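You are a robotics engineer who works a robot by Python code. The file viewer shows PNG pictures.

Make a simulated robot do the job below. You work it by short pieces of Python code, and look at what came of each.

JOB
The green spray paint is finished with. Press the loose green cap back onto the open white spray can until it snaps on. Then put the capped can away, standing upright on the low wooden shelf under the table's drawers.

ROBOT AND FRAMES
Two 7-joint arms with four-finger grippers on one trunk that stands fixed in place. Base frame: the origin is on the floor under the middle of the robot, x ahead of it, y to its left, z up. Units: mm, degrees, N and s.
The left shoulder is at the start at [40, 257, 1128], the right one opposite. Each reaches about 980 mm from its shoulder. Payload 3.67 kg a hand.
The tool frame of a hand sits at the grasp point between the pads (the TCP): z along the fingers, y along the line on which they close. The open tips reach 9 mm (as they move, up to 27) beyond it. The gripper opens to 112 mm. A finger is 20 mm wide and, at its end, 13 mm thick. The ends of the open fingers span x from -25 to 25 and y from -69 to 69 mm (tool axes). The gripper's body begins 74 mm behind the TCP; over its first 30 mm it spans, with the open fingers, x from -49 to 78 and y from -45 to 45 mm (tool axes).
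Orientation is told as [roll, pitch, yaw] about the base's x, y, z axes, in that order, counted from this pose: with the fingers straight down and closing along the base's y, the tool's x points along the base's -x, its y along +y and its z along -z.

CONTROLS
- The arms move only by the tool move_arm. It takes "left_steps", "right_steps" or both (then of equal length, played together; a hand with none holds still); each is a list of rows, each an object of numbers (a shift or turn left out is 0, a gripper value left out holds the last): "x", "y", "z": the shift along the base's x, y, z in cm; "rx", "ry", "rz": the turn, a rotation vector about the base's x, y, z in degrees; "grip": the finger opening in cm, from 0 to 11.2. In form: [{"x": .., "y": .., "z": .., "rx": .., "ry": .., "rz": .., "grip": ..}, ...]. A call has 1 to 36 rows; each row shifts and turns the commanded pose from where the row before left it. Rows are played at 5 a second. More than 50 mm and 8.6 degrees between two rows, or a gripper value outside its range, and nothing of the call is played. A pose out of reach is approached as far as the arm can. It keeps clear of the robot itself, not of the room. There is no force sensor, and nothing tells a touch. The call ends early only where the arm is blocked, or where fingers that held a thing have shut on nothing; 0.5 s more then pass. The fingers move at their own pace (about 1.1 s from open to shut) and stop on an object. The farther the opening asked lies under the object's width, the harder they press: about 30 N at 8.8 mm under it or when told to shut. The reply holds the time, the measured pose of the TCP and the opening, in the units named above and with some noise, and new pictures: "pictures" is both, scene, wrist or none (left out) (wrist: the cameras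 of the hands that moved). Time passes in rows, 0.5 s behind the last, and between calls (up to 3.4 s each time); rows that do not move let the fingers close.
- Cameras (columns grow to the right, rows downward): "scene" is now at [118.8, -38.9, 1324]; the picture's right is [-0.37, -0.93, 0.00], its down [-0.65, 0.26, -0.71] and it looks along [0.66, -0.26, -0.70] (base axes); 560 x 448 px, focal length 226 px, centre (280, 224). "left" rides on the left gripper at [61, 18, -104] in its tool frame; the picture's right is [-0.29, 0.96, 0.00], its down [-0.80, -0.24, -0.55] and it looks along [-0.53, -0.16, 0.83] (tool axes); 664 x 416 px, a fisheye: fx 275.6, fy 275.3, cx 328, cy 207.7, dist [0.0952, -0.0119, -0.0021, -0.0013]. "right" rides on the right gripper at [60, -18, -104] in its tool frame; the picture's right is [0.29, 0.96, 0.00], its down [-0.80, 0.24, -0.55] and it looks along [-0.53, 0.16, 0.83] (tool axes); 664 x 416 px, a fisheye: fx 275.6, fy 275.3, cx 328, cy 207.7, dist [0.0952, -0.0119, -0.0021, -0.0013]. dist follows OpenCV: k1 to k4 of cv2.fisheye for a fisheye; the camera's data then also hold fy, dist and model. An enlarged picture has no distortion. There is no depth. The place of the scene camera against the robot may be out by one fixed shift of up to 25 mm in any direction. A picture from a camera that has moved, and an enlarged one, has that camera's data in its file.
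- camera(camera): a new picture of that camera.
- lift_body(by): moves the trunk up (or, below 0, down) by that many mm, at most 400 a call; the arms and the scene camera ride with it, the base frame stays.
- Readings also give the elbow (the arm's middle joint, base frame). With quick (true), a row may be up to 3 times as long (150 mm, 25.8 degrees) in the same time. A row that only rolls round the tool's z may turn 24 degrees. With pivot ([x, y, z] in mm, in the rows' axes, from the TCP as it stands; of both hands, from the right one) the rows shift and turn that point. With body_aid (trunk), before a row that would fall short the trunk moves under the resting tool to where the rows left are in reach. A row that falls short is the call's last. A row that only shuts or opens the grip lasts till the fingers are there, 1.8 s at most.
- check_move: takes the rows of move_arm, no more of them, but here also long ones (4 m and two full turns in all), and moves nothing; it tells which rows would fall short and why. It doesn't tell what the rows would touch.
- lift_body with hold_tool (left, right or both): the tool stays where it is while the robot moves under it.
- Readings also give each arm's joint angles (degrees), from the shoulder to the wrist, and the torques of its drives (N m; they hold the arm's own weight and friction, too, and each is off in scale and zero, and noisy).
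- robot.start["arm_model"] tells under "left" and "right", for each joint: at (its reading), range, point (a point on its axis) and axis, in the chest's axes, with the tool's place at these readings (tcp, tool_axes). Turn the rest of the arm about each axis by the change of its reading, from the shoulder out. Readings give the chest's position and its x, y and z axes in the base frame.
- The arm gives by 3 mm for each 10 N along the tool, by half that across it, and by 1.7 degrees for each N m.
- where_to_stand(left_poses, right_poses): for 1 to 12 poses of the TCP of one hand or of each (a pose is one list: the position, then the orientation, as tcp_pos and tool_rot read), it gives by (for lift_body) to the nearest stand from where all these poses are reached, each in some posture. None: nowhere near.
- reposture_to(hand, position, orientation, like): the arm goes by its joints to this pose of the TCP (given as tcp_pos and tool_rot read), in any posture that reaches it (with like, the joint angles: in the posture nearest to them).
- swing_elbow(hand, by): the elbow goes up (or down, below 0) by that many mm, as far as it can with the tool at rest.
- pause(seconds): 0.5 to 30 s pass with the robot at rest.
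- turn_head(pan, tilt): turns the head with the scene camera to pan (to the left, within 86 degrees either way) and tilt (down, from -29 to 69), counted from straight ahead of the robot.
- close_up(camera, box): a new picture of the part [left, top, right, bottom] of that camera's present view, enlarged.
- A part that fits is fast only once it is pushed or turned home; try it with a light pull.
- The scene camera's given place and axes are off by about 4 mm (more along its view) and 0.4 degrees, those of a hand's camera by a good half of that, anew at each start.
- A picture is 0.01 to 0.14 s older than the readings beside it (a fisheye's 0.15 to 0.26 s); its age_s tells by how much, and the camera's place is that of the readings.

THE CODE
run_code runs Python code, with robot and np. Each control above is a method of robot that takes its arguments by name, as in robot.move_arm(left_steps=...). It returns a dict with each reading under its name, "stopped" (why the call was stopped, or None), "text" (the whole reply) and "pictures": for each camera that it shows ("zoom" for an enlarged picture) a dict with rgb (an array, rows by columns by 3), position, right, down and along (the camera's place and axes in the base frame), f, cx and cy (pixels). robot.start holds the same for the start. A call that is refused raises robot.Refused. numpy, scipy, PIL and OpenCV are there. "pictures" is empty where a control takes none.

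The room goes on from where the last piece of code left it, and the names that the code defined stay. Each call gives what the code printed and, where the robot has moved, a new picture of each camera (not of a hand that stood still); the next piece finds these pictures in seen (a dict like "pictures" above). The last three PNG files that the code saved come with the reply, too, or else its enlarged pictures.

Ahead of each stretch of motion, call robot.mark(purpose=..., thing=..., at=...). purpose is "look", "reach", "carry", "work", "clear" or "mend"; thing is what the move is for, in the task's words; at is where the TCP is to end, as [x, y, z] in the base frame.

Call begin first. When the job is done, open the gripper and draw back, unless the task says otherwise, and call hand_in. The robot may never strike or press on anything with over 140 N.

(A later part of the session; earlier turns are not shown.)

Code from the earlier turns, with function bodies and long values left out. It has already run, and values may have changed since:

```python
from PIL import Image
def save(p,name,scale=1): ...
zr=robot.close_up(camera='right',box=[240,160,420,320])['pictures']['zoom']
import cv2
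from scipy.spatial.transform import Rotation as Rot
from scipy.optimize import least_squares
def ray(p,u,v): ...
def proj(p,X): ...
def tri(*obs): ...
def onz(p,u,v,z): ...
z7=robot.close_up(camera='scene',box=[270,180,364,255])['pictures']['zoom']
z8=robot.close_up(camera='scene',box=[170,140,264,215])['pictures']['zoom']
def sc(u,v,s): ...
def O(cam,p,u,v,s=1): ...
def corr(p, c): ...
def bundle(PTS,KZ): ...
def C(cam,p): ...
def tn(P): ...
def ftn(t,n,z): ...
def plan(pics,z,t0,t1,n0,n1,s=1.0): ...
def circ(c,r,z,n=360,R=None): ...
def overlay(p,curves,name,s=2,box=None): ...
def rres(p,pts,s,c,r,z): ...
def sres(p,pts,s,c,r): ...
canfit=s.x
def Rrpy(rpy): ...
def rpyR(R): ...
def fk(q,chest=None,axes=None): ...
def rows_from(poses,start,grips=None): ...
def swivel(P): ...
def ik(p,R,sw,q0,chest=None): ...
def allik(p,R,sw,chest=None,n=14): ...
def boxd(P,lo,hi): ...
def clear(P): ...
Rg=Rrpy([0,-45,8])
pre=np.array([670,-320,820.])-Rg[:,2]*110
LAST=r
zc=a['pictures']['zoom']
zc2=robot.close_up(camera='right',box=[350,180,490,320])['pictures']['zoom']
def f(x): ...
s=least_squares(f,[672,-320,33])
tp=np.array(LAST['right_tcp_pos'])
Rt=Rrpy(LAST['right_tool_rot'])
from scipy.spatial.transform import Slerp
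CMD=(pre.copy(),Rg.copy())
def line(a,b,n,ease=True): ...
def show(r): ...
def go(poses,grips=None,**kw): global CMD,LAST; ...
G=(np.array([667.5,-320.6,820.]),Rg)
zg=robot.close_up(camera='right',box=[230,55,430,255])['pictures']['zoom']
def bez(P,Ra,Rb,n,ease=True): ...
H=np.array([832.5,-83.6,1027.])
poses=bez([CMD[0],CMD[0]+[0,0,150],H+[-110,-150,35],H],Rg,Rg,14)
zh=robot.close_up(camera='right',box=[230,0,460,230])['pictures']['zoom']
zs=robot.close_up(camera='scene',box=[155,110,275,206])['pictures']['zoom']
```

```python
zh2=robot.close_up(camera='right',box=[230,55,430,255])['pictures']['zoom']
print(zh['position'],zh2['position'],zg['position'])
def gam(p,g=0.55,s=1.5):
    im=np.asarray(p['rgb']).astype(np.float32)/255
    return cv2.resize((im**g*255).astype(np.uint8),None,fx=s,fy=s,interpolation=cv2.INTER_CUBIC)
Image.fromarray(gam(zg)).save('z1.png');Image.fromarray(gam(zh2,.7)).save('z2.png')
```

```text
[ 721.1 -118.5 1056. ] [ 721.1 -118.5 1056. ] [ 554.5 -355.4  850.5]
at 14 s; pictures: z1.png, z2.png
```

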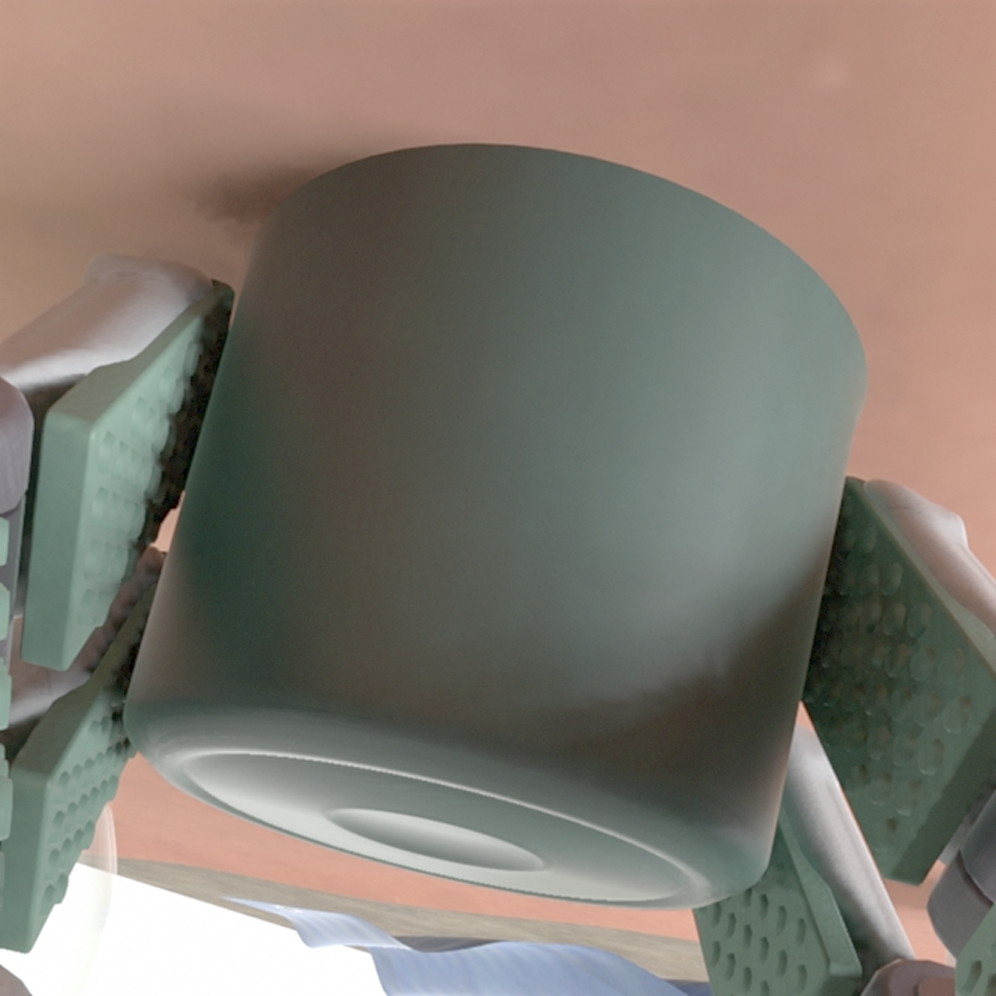

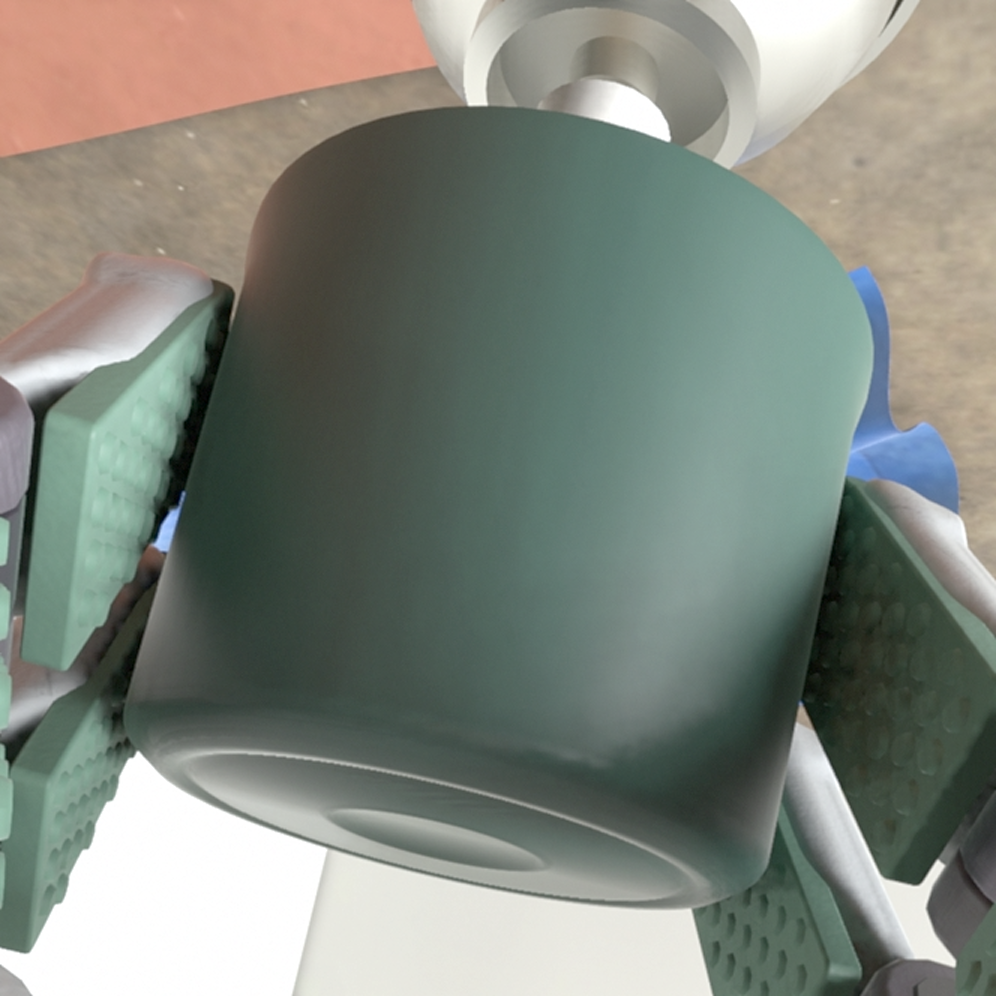

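```python
from scipy.ndimage import map_coordinates, gaussian_filter
from scipy.interpolate import splprep, splev
def refine(p,pts,s,n=40,w=3):
    P=np.array([sc(u,v,s) for u,v in pts]);tck,_=splprep(P.T,s=0,k=min(3,len(P)-1))
    uu=np.linspace(0,1,n);Q=np.array(splev(uu,tck)).T;D=np.array(splev(uu,tck,der=1)).T
    D/=np.linalg.norm(D,axis=1)[:,None];Nn=np.stack([-D[:,1],D[:,0]],1)
    im=gaussian_filter(np.asarray(p['rgb']).astype(float),(0.7,0.7,0));out=[]
    ks=np.arange(-w,w+.01,.1)
    for q,nn in zip(Q,Nn):
        L=q+ks[:,None]*nn
        v=np.stack([map_coordinates(im[...,c],[L[:,1],L[:,0]],order=1,mode='nearest') for c in range(3)],1)
        g=np.linalg.norm(np.gradient(gaussian_filter(v,(4,0),mode='nearest'),axis=0),axis=1)
        out.append(L[np.argmax(g)])
    return np.array(out)
E_cap_h=refine(zh2,[(250,238),(275,182),(330,138),(410,111),(490,106),(580,116),(680,147),(770,200),(840,265),(873,340)],1.5)
E_can_h=refine(zh,[(343,275),(321,195),(330,125),(360,68),(410,22),(445,4)],1.5,20)
E_can_h2=refine(zh,[(700,15),(750,75),(780,150),(785,215),(770,285),(735,340)],1.5,20)
E_cap_s=refine(zs,[(400,382),(425,399),(470,405),(520,401),(565,387),(592,362)],2,25)
E_can_s=refine(zs,[(445,529),(470,549),(515,557),(560,551),(600,535),(624,510)],2,25)
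def ptsim(p,Es,s=1.5):
    im=cv2.resize(np.asarray(p['rgb']).astype(np.uint8),None,fx=s,fy=s,interpolation=cv2.INTER_CUBIC)
    for E in Es:
        for q in (E+.5)*s-.5: cv2.circle(im,(int(round(q[0])),int(round(q[1]))),1,(255,0,255),-1)
    return im
def fitc(obs,x0,fixr=None,fixz=None):
    def f(x):
        r=[]
        for p,E in obs: r+=rres(p,E,1,x[:2],x[2],x[3])
        if fixr: r.append((x[2]-fixr)*100)
        if fixz: r.append((x[3]-fixz)*100)
        return r
    s=least_squares(f,x0,loss='soft_l1',f_scale=.3);return s.x,np.std(s.fun)
np.set_printoptions(precision=2)
for rr in (33.3,33.8,34.3): print('cap hand',fitc([(C('right',zh2),E_cap_h)],[836,-83,rr,980],fixr=rr),'scene',fitc([(C('scene',zs),E_cap_s)],[836,-83,rr,980],fixz=980))
for rr in (32.5,33,33.5): print('can hand',fitc([(C('right',zh),np.r_[E_can_h,E_can_h2[9:]])],[836,-83,rr,933],fixr=rr))
print('can scene',fitc([(C('scene',zs),E_can_s)],[836,-83,rr,929],fixz=929))
# dimple
print('dimple',tri((C('right',zc),*sc(451,787,1.5)),(C('right',zg),*sc(436,841,1.5))))
E_cap_g=refine(zg,[(262,235),(300,188),(380,153),(480,143),(580,155),(680,188),(770,240),(840,305),(865,360)],1.5)
for z in (779,780.5,782): print('cap at mat',fitc([(C('right',zg),E_cap_g)],[670,-320,33,z],fixz=z))
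Image.fromarray(ptsim(zh,[E_can_h,E_can_h2])).save('z1.png')
```

```text
cap hand (array([837.26, -84.58,  33.3 , 982.59]), np.float64(0.09187258712731625)) scene (array([851.02, -83.96,  34.12, 980.  ]), np.float64(0.3377451361152164))
cap hand (array([838.99, -84.08,  33.8 , 981.47]), np.float64(0.09326301046845098)) scene (array([851.02, -83.96,  34.12, 980.  ]), np.float64(0.3377451531132893))
cap hand (array([840.73, -83.58,  34.3 , 980.36]), np.float64(0.09465404744423003)) scene (array([851.02, -83.96,  34.12, 980.  ]), np.float64(0.33774515203770417))
can hand (array([831.61, -85.8 ,  32.5 , 932.41]), np.float64(0.19057156400454964))
can hand (array([833.3 , -85.31,  33.  , 930.5 ]), np.float64(0.19367421711526495))
can hand (array([834.99, -84.81,  33.5 , 928.58]), np.float64(0.19678247769689247))
can scene (array([835.62, -83.03,  31.81, 929.  ]), np.float64(0.5781517951767008))
dimple (array([ 670.19, -321.22,  832.97]), [1.1, 1.1])
cap at mat (array([ 672.29, -320.69,   33.67,  779.  ]), np.float64(0.15375534360062845))
cap at mat (array([ 669.86, -321.4 ,   32.97,  780.5 ]), np.float64(0.1504871989223319))
cap at mat (array([ 667.43, -322.11,   32.27,  782.  ]), np.float64(0.14722026403119912))
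at 14 s; pictures: z1.png
```

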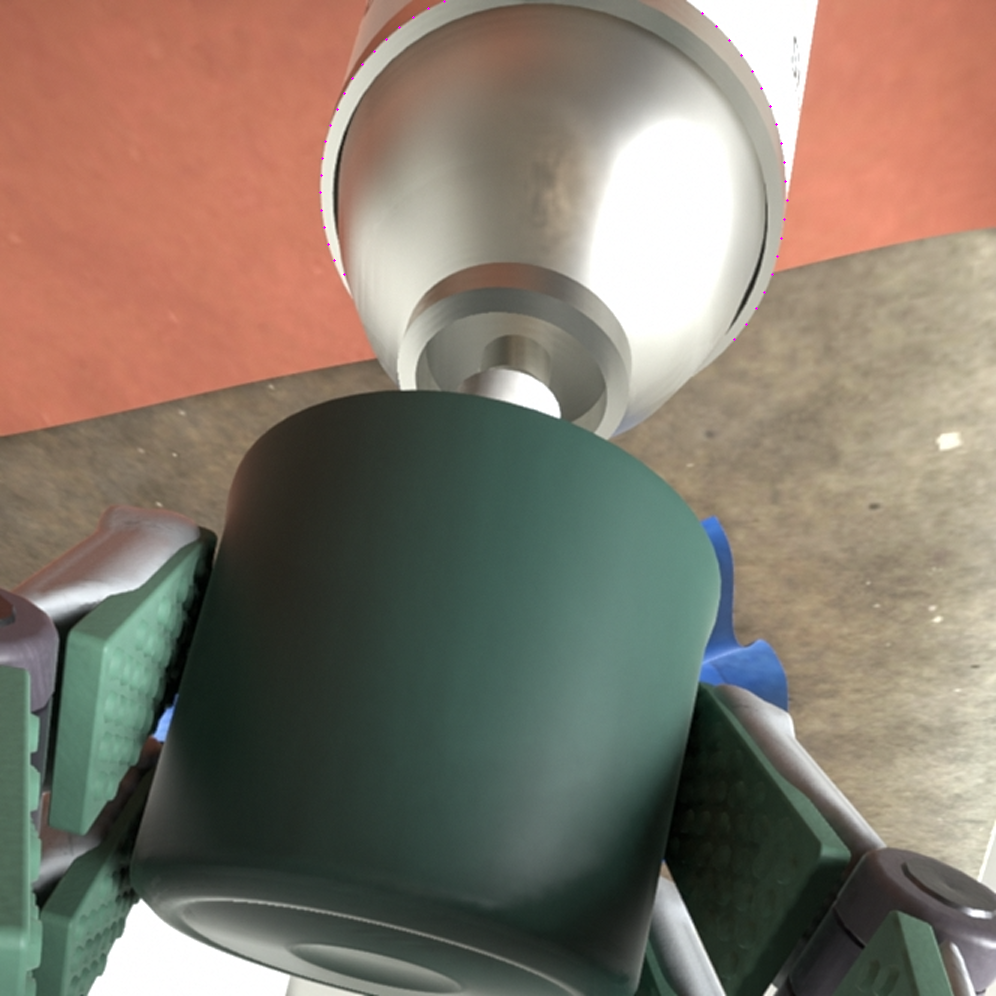

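```python
HOV=LAST
tgt=CMD[0]+[-1.8,-0.4,-42]
robot.mark(purpose='carry',thing='green cap onto the open white spray can',at=[float(v) for v in tgt])
r=go(line(CMD,(tgt,Rg),6))
zi=robot.close_up(camera='right',box=[255,20,435,200])['pictures']['zoom']
zs2=robot.close_up(camera='scene',box=[165,130,259,205])['pictures']['zoom']
print(zi['position'])
save(zi,'z1.png',1.5);save(zs2,'z2.png',2)
```

```text
stopped None t 16.0
  right_tcp_pos [831.0, -84.6, 982.9]
  right_tool_rot [0.1, -45.1, 8.2]
  right_opening 65.6
  right_joint angles [63.1, 12.8, -42.0, 71.6, 26.9, -74.7, 27.2]
  right_joint torques [23.13, -0.18, 6.7, 7.89, -0.78, 0.7, 0.06]
  right_elbow [361.6, -311.3, 991.8]
  right joints allow a turn about the tool's z of [170.0, -220.0]
  trunk travel left (down, up) [-248.0, 266.0]
  chest position [6.4, 0.7, 1128.5]
  cmd [830.7 -84.  985. ] [  0. -45.   8.]
[ 718.4 -119.8 1013.9]
at 16 s; pictures: scene, right, z1.png, z2.png
```

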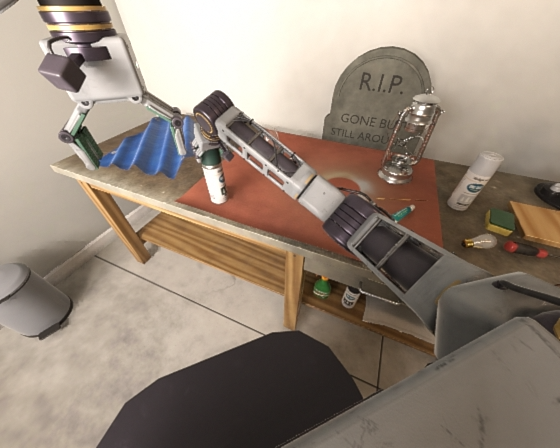

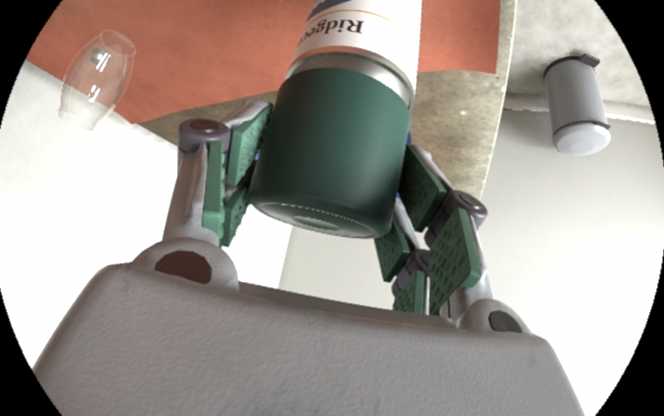

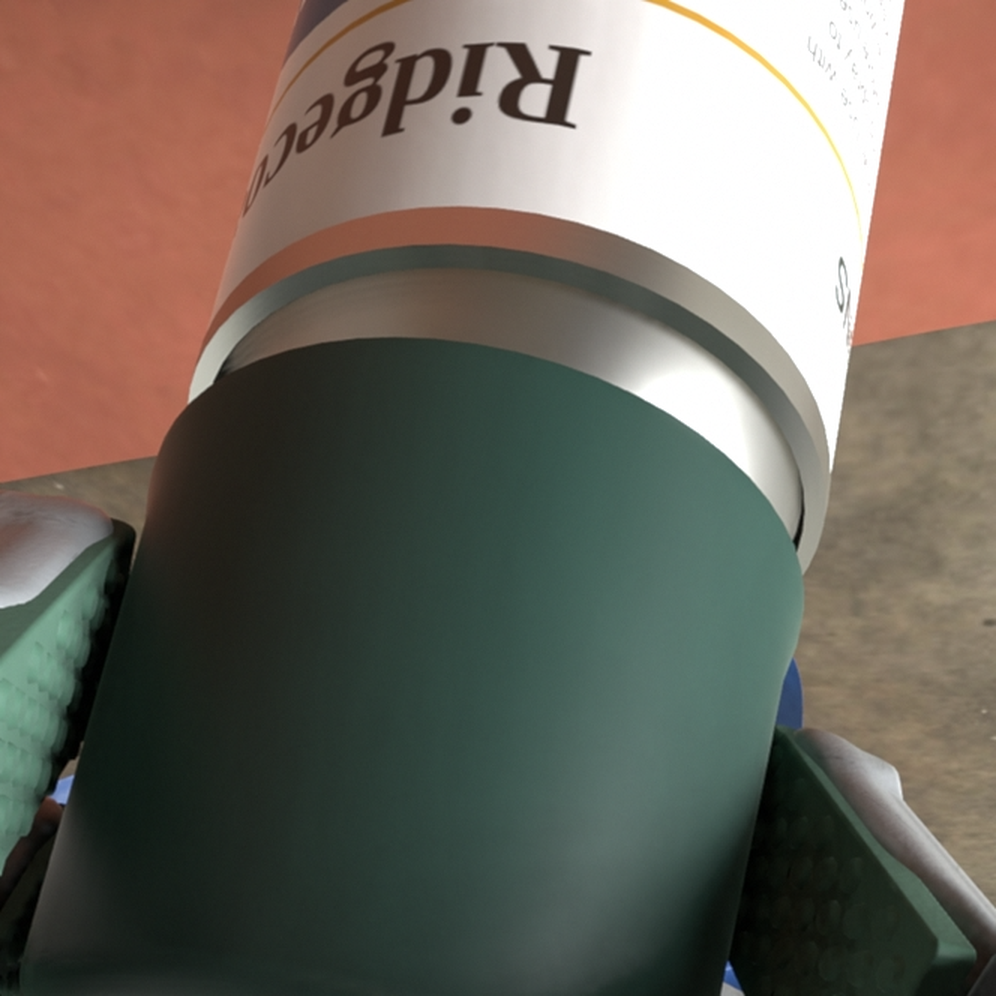

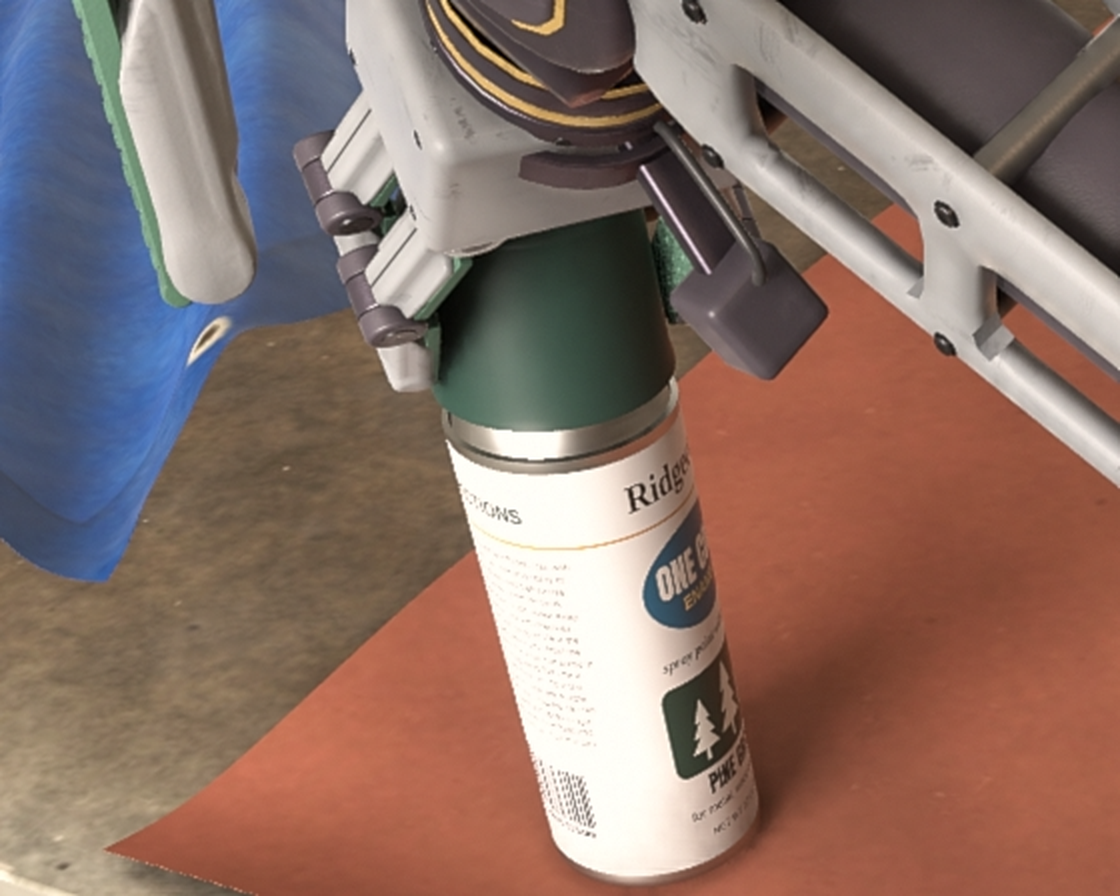

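```python
E_cap_i=refine(zi,[(152,470),(180,415),(240,368),(320,343),(400,337),(500,349),(600,380),(700,435),(770,505),(804,595)],1.5)
E_top_i=refine(zi,[(189,392),(205,345),(255,295),(330,259),(440,244),(540,254),(640,287),(730,340),(795,410),(826,485),(817,550)],1.5)
E_bot_i=refine(zi,[(215,315),(262,262),(340,223),(450,207),(550,217),(650,250),(740,305),(800,372),(828,440)],1.5)
for rr in (33,33.3,33.6): print('cap',fitc([(C('right',zi),E_cap_i)],[836,-83,rr,940],fixr=rr))
for rr in (33,33.3,33.6): print('rim top',fitc([(C('right',zi),E_top_i)],[836,-83,rr,940],fixr=rr),'bot',fitc([(C('right',zi),E_bot_i)],[836,-83,rr,940],fixr=rr))
E_top_h=refine(zh,[(343,275),(321,195),(330,125),(360,68),(410,22),(445,4)],1.5,20)
E_top_h2=refine(zh,[(660,5),(715,48),(755,105),(778,180),(778,255),(735,340)],1.5,20,w=2)
print('two views',fitc([(C('right',zi),E_top_i),(C('right',zh),np.r_[E_top_h,E_top_h2])],[836,-83,33,930]))
```

```text
cap (array([833.48, -86.28,  33.  , 941.25]), np.float64(0.1199366385042984))
cap (array([834.53, -85.98,  33.3 , 940.58]), np.float64(0.12105429163738524))
cap (array([835.57, -85.68,  33.6 , 939.91]), np.float64(0.12217276238834594))
rim top (array([833.41, -85.01,  33.  , 931.68]), np.float64(0.07518735398062748)) bot (array([834.  , -84.88,  33.  , 927.35]), np.float64(0.016922564197120807))
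rim top (array([834.45, -84.7 ,  33.3 , 930.92]), np.float64(0.07588017170267922)) bot (array([835.05, -84.57,  33.3 , 926.56]), np.float64(0.017076405787027783))
rim top (array([835.49, -84.39,  33.6 , 930.16]), np.float64(0.076573205940323)) bot (array([836.09, -84.26,  33.6 , 925.76]), np.float64(0.017230247380070257))
two views (array([830.37, -86.12,  32.1 , 933.93]), np.float64(0.15203084462860586))
at 16 s; pictures: none, as the robot has not moved
```

```python
BASE=LAST
def wrench(r,b):
    q=np.array(r['right_joint angles']);P,R=fk(q,r['chest position']);J=np.zeros((6,7))
    for i in range(7):
        dq=q.copy();dq[i]+=.1;P2,R2=fk(dq,r['chest position'])
        J[:3,i]=(P2[7]-P[7])/1000/np.radians(.1);J[3:,i]=Rot.from_matrix(R2@R.T).as_rotvec()/np.radians(.1)
    dt=np.array(r['right_joint torques'])-np.array(b['right_joint torques'])
    W=np.diag([1,1,1,1,3,3,3.])
    return 'force by hand',np.linalg.lstsq(W@J[:3].T,W@dt,rcond=None)[0],'6d',np.linalg.lstsq(W@J.T,W@dt,rcond=None)[0]
p0=CMD[0]+[-0.8,1.0,0]
poses=[(p0+d,Rg) for d in ([0,0,-2],[0,0,-5],[0,0,-8],[0,0,-10.5],[0.3,0,-13],[0.8,0.1,-15],[1.2,0.15,-17])]
robot.mark(purpose='work',thing='press the green cap onto the spray can',at=[float(v) for v in p0+[0,0,-12]])
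r=go(poses);print(wrench(r,BASE))
zj=robot.close_up(camera='right',box=[255,20,435,200])['pictures']['zoom']
zs3=robot.close_up(camera='scene',box=[165,130,259,205])['pictures']['zoom']
print(zj['position'])
save(zj,'z1.png',1.5);save(zs3,'z2.png',2)
```

```text
stopped None t 17.7
  right_tcp_pos [831.0, -83.2, 971.6]
  right_tool_rot [0.0, -44.9, 8.3]
  right_opening 65.6
  right_joint angles [62.4, 12.6, -42.2, 71.1, 26.5, -74.0, 27.1]
  right_joint torques [20.13, -0.65, 5.17, 5.33, -0.35, 0.42, 0.07]
  right_elbow [357.8, -312.6, 990.9]
  right joints allow a turn about the tool's z of [170.0, -220.0]
  trunk travel left (down, up) [-248.0, 266.0]
  chest position [5.4, -0.3, 1128.1]
  cmd [831.1  -82.85 968.  ] [  0. -45.   8.]
('force by hand', array([ 2.56,  1.34, -4.93]), '6d', array([ 7.59,  2.82, -4.  , -0.23,  1.04, -0.08]))
[ 719.4 -118.  1003.8]
at 18 s; pictures: scene, right, z1.png, z2.png
```

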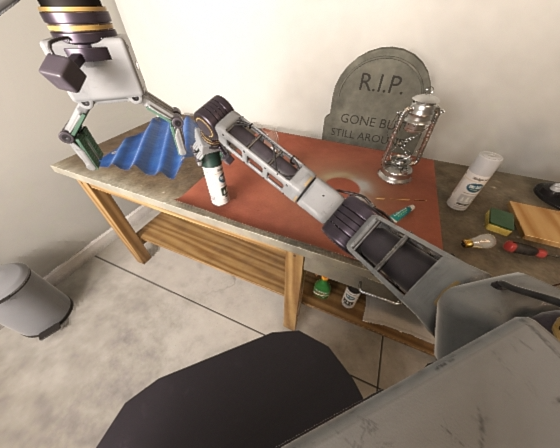

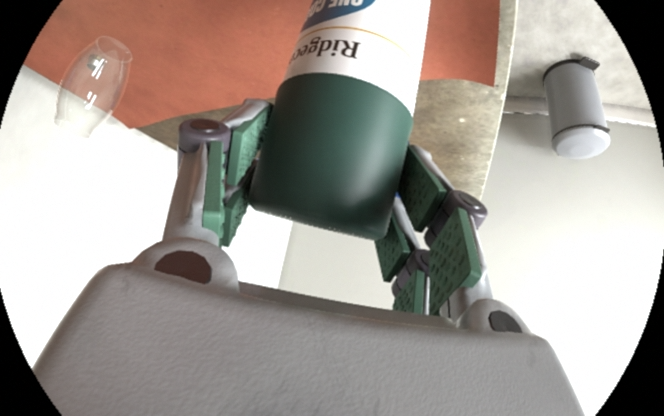

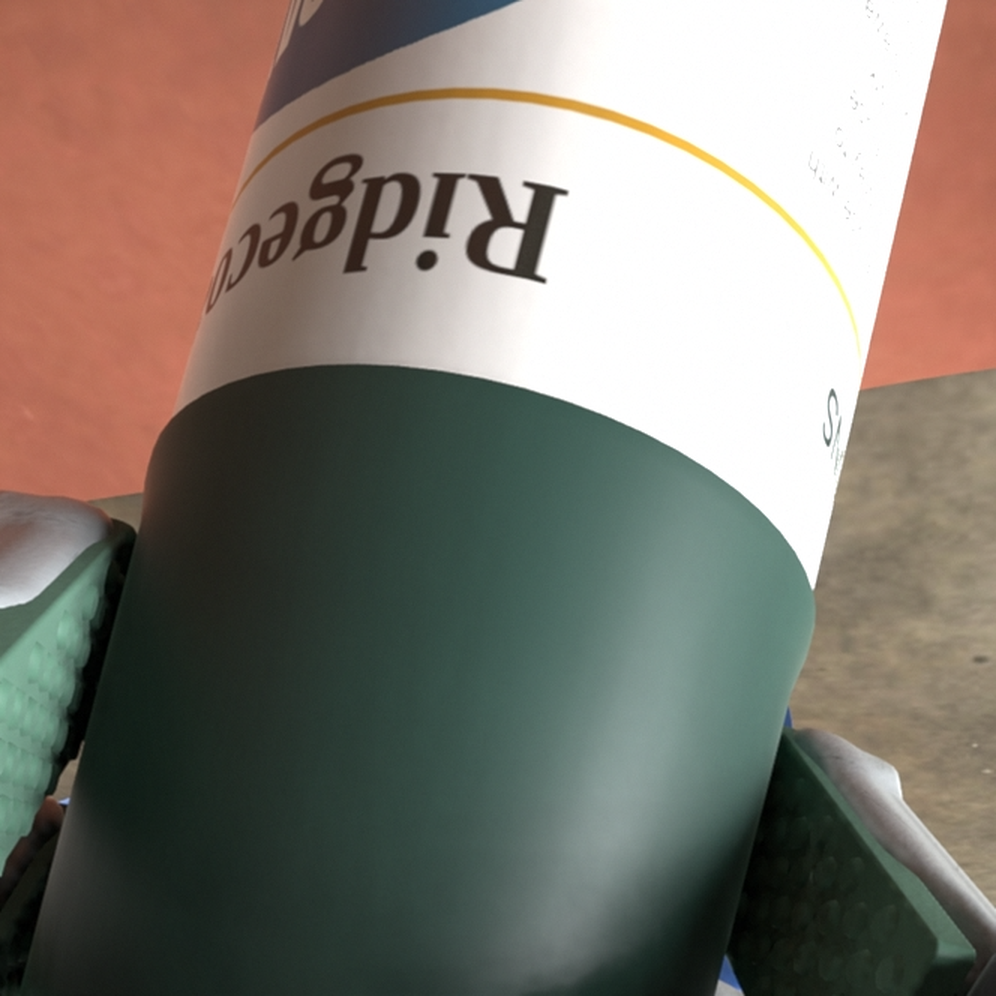

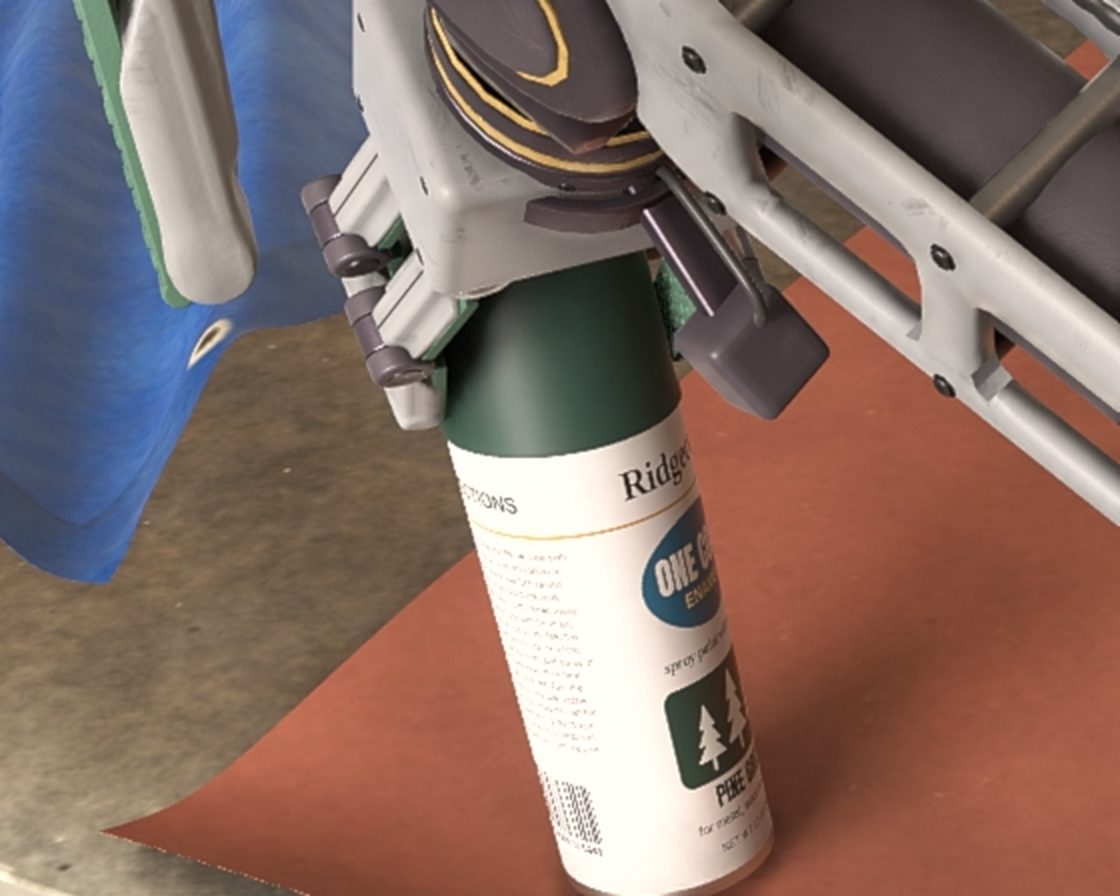

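```python
zs4=robot.close_up(camera='scene',box=[170,140,264,215])['pictures']['zoom']
zj2=robot.close_up(camera='right',box=[215,0,465,250])['pictures']['zoom']
print(zs4['position'],z8['position'],zs4['along'],z8['along'])
save(zs4,'z1.png',2);save(zj2,'z2.png',1.5)
E_cap_j=refine(zj,[(150,465),(175,418),(240,380),(350,364),(450,372),(550,394),(650,434),(730,483),(790,545),(815,615)],1.5)
E_or_j=refine(zj,[(245,185),(290,140),(370,104),(470,93),(570,105),(660,136),(750,187),(820,257),(855,325)],1.5,w=0.1)
E_or_i=refine(zi,[(280,100),(310,60),(360,23),(405,1)],1.5,w=0.1,n=10)
E_or_i2=refine(zi,[(660,1),(720,34),(790,89),(840,157),(858,210)],1.5,w=0.1,n=10)
def axisR(a,b): return Rot.from_rotvec(np.radians([a,b,0])).as_matrix()
def cres(p,E,c,ax,r):
    out=[]
    for u,v in E:
        o,d=ray(p,u,v);X=o+d*((c-o)@ax)/(d@ax);out.append(np.linalg.norm(X-c)-r)
    return out
def fit5(p,E,r,x0):
    s=least_squares(lambda x:cres(p,E,x[:3],axisR(x[3],x[4])[:,2],r),x0);return s.x,np.std(s.fun)
print('cap before',fit5(C('right',zi),E_cap_i,33.3,[834,-85,940,0,0]))
print('cap now',fit5(C('right',zj),E_cap_j,33.3,[834,-85,930,0,0]))
print('orange before',fit5(C('right',zi),np.r_[E_or_i,E_or_i2],33,[834,-85,910,0,0]))
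print('orange now',fit5(C('right',zj),E_or_j,33,[834,-85,910,0,0]))
```

```text
[ 119.4  -37.3 1324.2] [ 118.8  -38.9 1324. ] [ 0.66 -0.27 -0.7 ] [ 0.66 -0.26 -0.7 ]
cap before (array([833.46, -85.91, 942.3 ,   1.49,  -1.19]), np.float64(0.035565200011617365))
cap now (array([830.99, -84.5 , 932.17,   0.08,   6.81]), np.float64(0.02404764119282421))
orange before (array([832.31, -85.24, 906.61,   0.49,  -1.19]), np.float64(0.07669882452101574))
orange now (array([829.64, -83.81, 906.57,   0.53,   7.68]), np.float64(0.02771111511220731))
at 18 s; pictures: z1.png, z2.png
```

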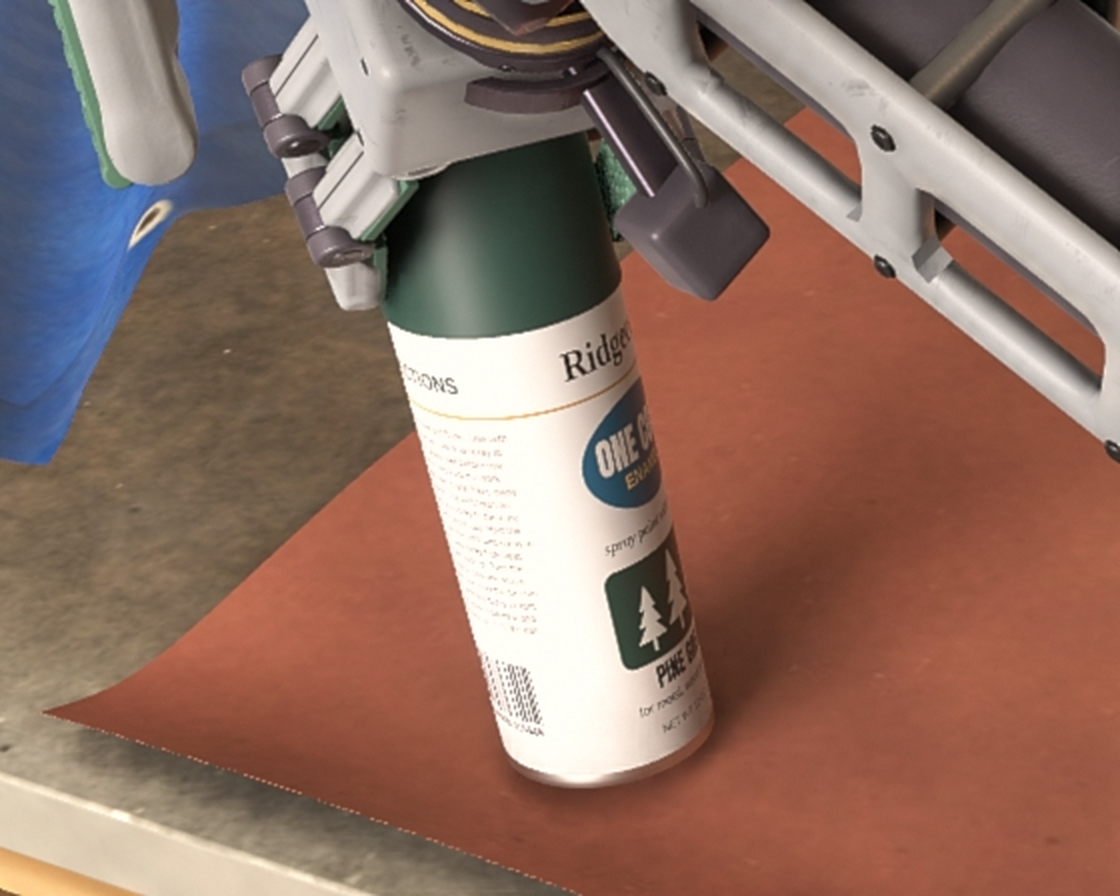

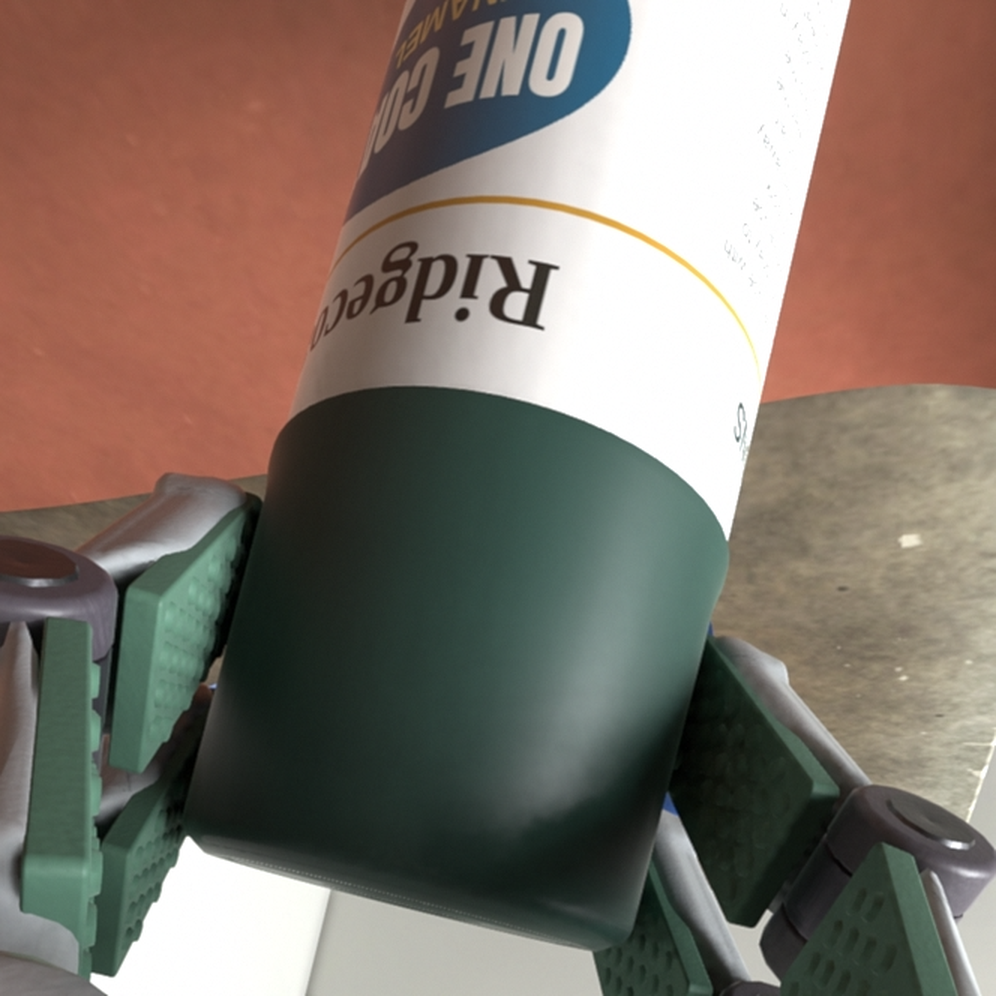

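```python
zv=robot.close_up(camera='scene',box=[425,140,519,215])['pictures']['zoom']
zl6=robot.close_up(camera='left',box=[250,210,390,330])['pictures']['zoom']
save(zv,'z1.png',2);save(zl6,'z2.png',1.5)
E_or_j=refine(zj,[(245,185),(290,140),(370,104),(470,93),(570,105),(660,136),(750,187),(820,257),(855,325)],1.5,w=0.1)
def two(p,Ea,Eb,x0):
    def f(x):
        ax=axisR(x[3],x[4])[:,2]
        return cres(p,Ea,x[:3],ax,33)+cres(p,Eb,x[:3]+ax*x[5],ax,x[6])
    s=least_squares(f,x0);return s.x,np.std(s.fun)
print('orange->rim bottom',two(C('right',zi),np.r_[E_or_i,E_or_i2],E_bot_i,[834,-85,910,0,0,21,33]))
print('orange->rim top',two(C('right',zi),np.r_[E_or_i,E_or_i2],E_top_i,[834,-85,910,0,0,21,33]))
print('orange->cap',two(C('right',zj),E_or_j,E_cap_j,[834,-85,910,0,0,21,33]))
```

```text
orange->rim bottom (array([832.65, -85.13, 905.75,   0.34,  -0.46,  23.14,  32.65]), np.float64(0.048167334517855))
orange->rim top (array([832.87, -85.1 , 905.2 ,   0.08,  -0.01,  26.89,  32.86]), np.float64(0.07665551859457105))
orange->cap (array([829.58, -84.1 , 907.04,  -0.03,   7.  ,  24.17,  33.72]), np.float64(0.04692667121238367))
at 18 s; pictures: z1.png, z2.png
```

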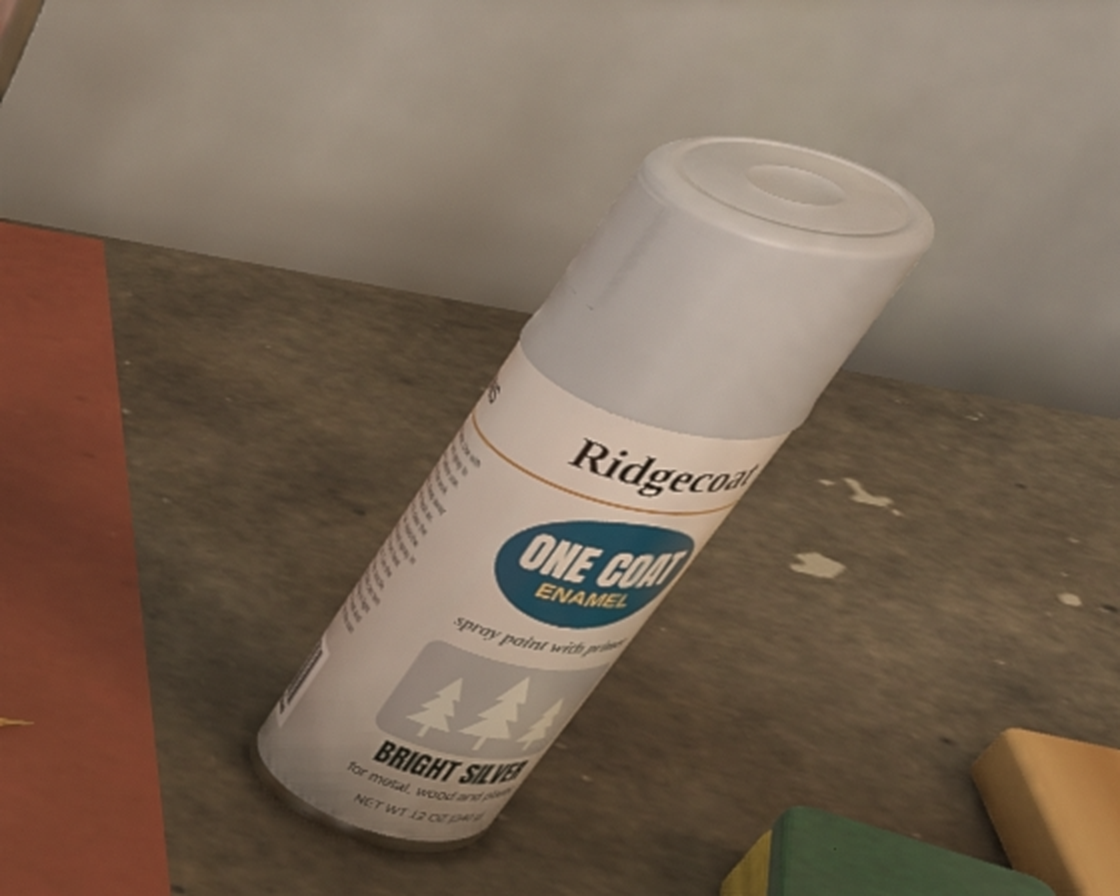

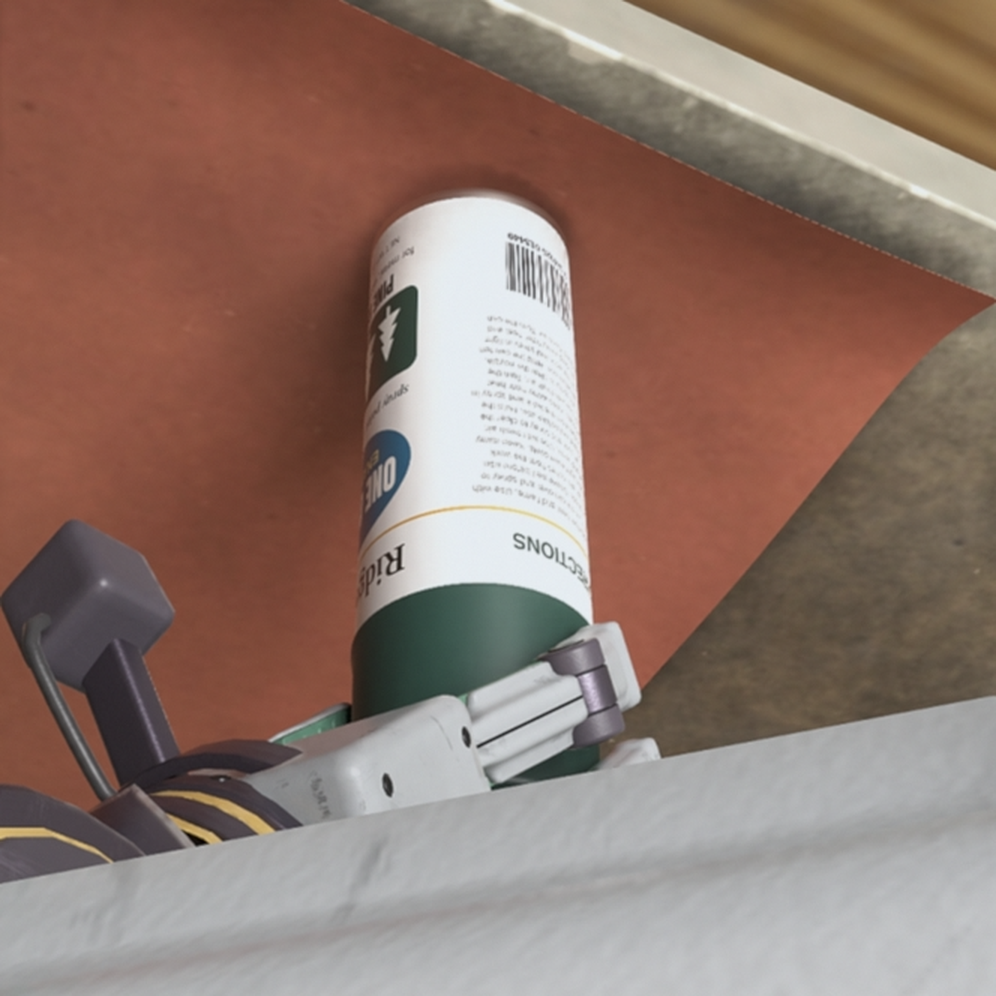

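```python
Ru=Rot.from_rotvec(np.radians([0.3,-7.3,0])).as_matrix()@Rg
U=np.array([806.0,-83.8,974.5])
poses=line(CMD,(U,Ru),5)
poses+=line(poses[-1],(U+[0,0,16],Ru),4)
robot.mark(purpose='work',thing='straighten the can and try the green cap with a light pull',at=[float(v) for v in U+[0,0,16]])
r=go(poses);print(wrench(r,BASE))
zk=robot.close_up(camera='right',box=[255,20,435,200])['pictures']['zoom']
zs5=robot.close_up(camera='scene',box=[170,140,264,215])['pictures']['zoom']
zl7=robot.close_up(camera='left',box=[250,200,390,320])['pictures']['zoom']
save(zk,'z1.png',1.5);save(zs5,'z2.png',2);save(zl7,'z3.png',1.5)
```

```text
stopped None t 20.3
  right_tcp_pos [805.8, -85.1, 990.6]
  right_tool_rot [-1.3, -52.0, 8.8]
  right_opening 65.6
  right_joint angles [57.9, 16.7, -42.3, 83.3, 21.2, -73.2, 31.8]
  right_joint torques [24.71, -1.17, 8.45, 9.26, -1.38, 1.14, 0.07]
  right_elbow [342.5, -336.8, 965.6]
  right joints allow a turn about the tool's z of [150.0, -250.0]
  trunk travel left (down, up) [-248.0, 266.0]
  chest position [6.9, -0.6, 1128.3]
  cmd [806.  -83.8 990.5] [ -1.17 -52.27   8.88]
('force by hand', array([ 0.36, -0.02,  3.04]), '6d', array([-1.3 ,  0.48,  2.42, -0.1 , -0.46, -0.34]))
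at 20 s; pictures: scene, right, z1.png, z2.png, z3.png
```

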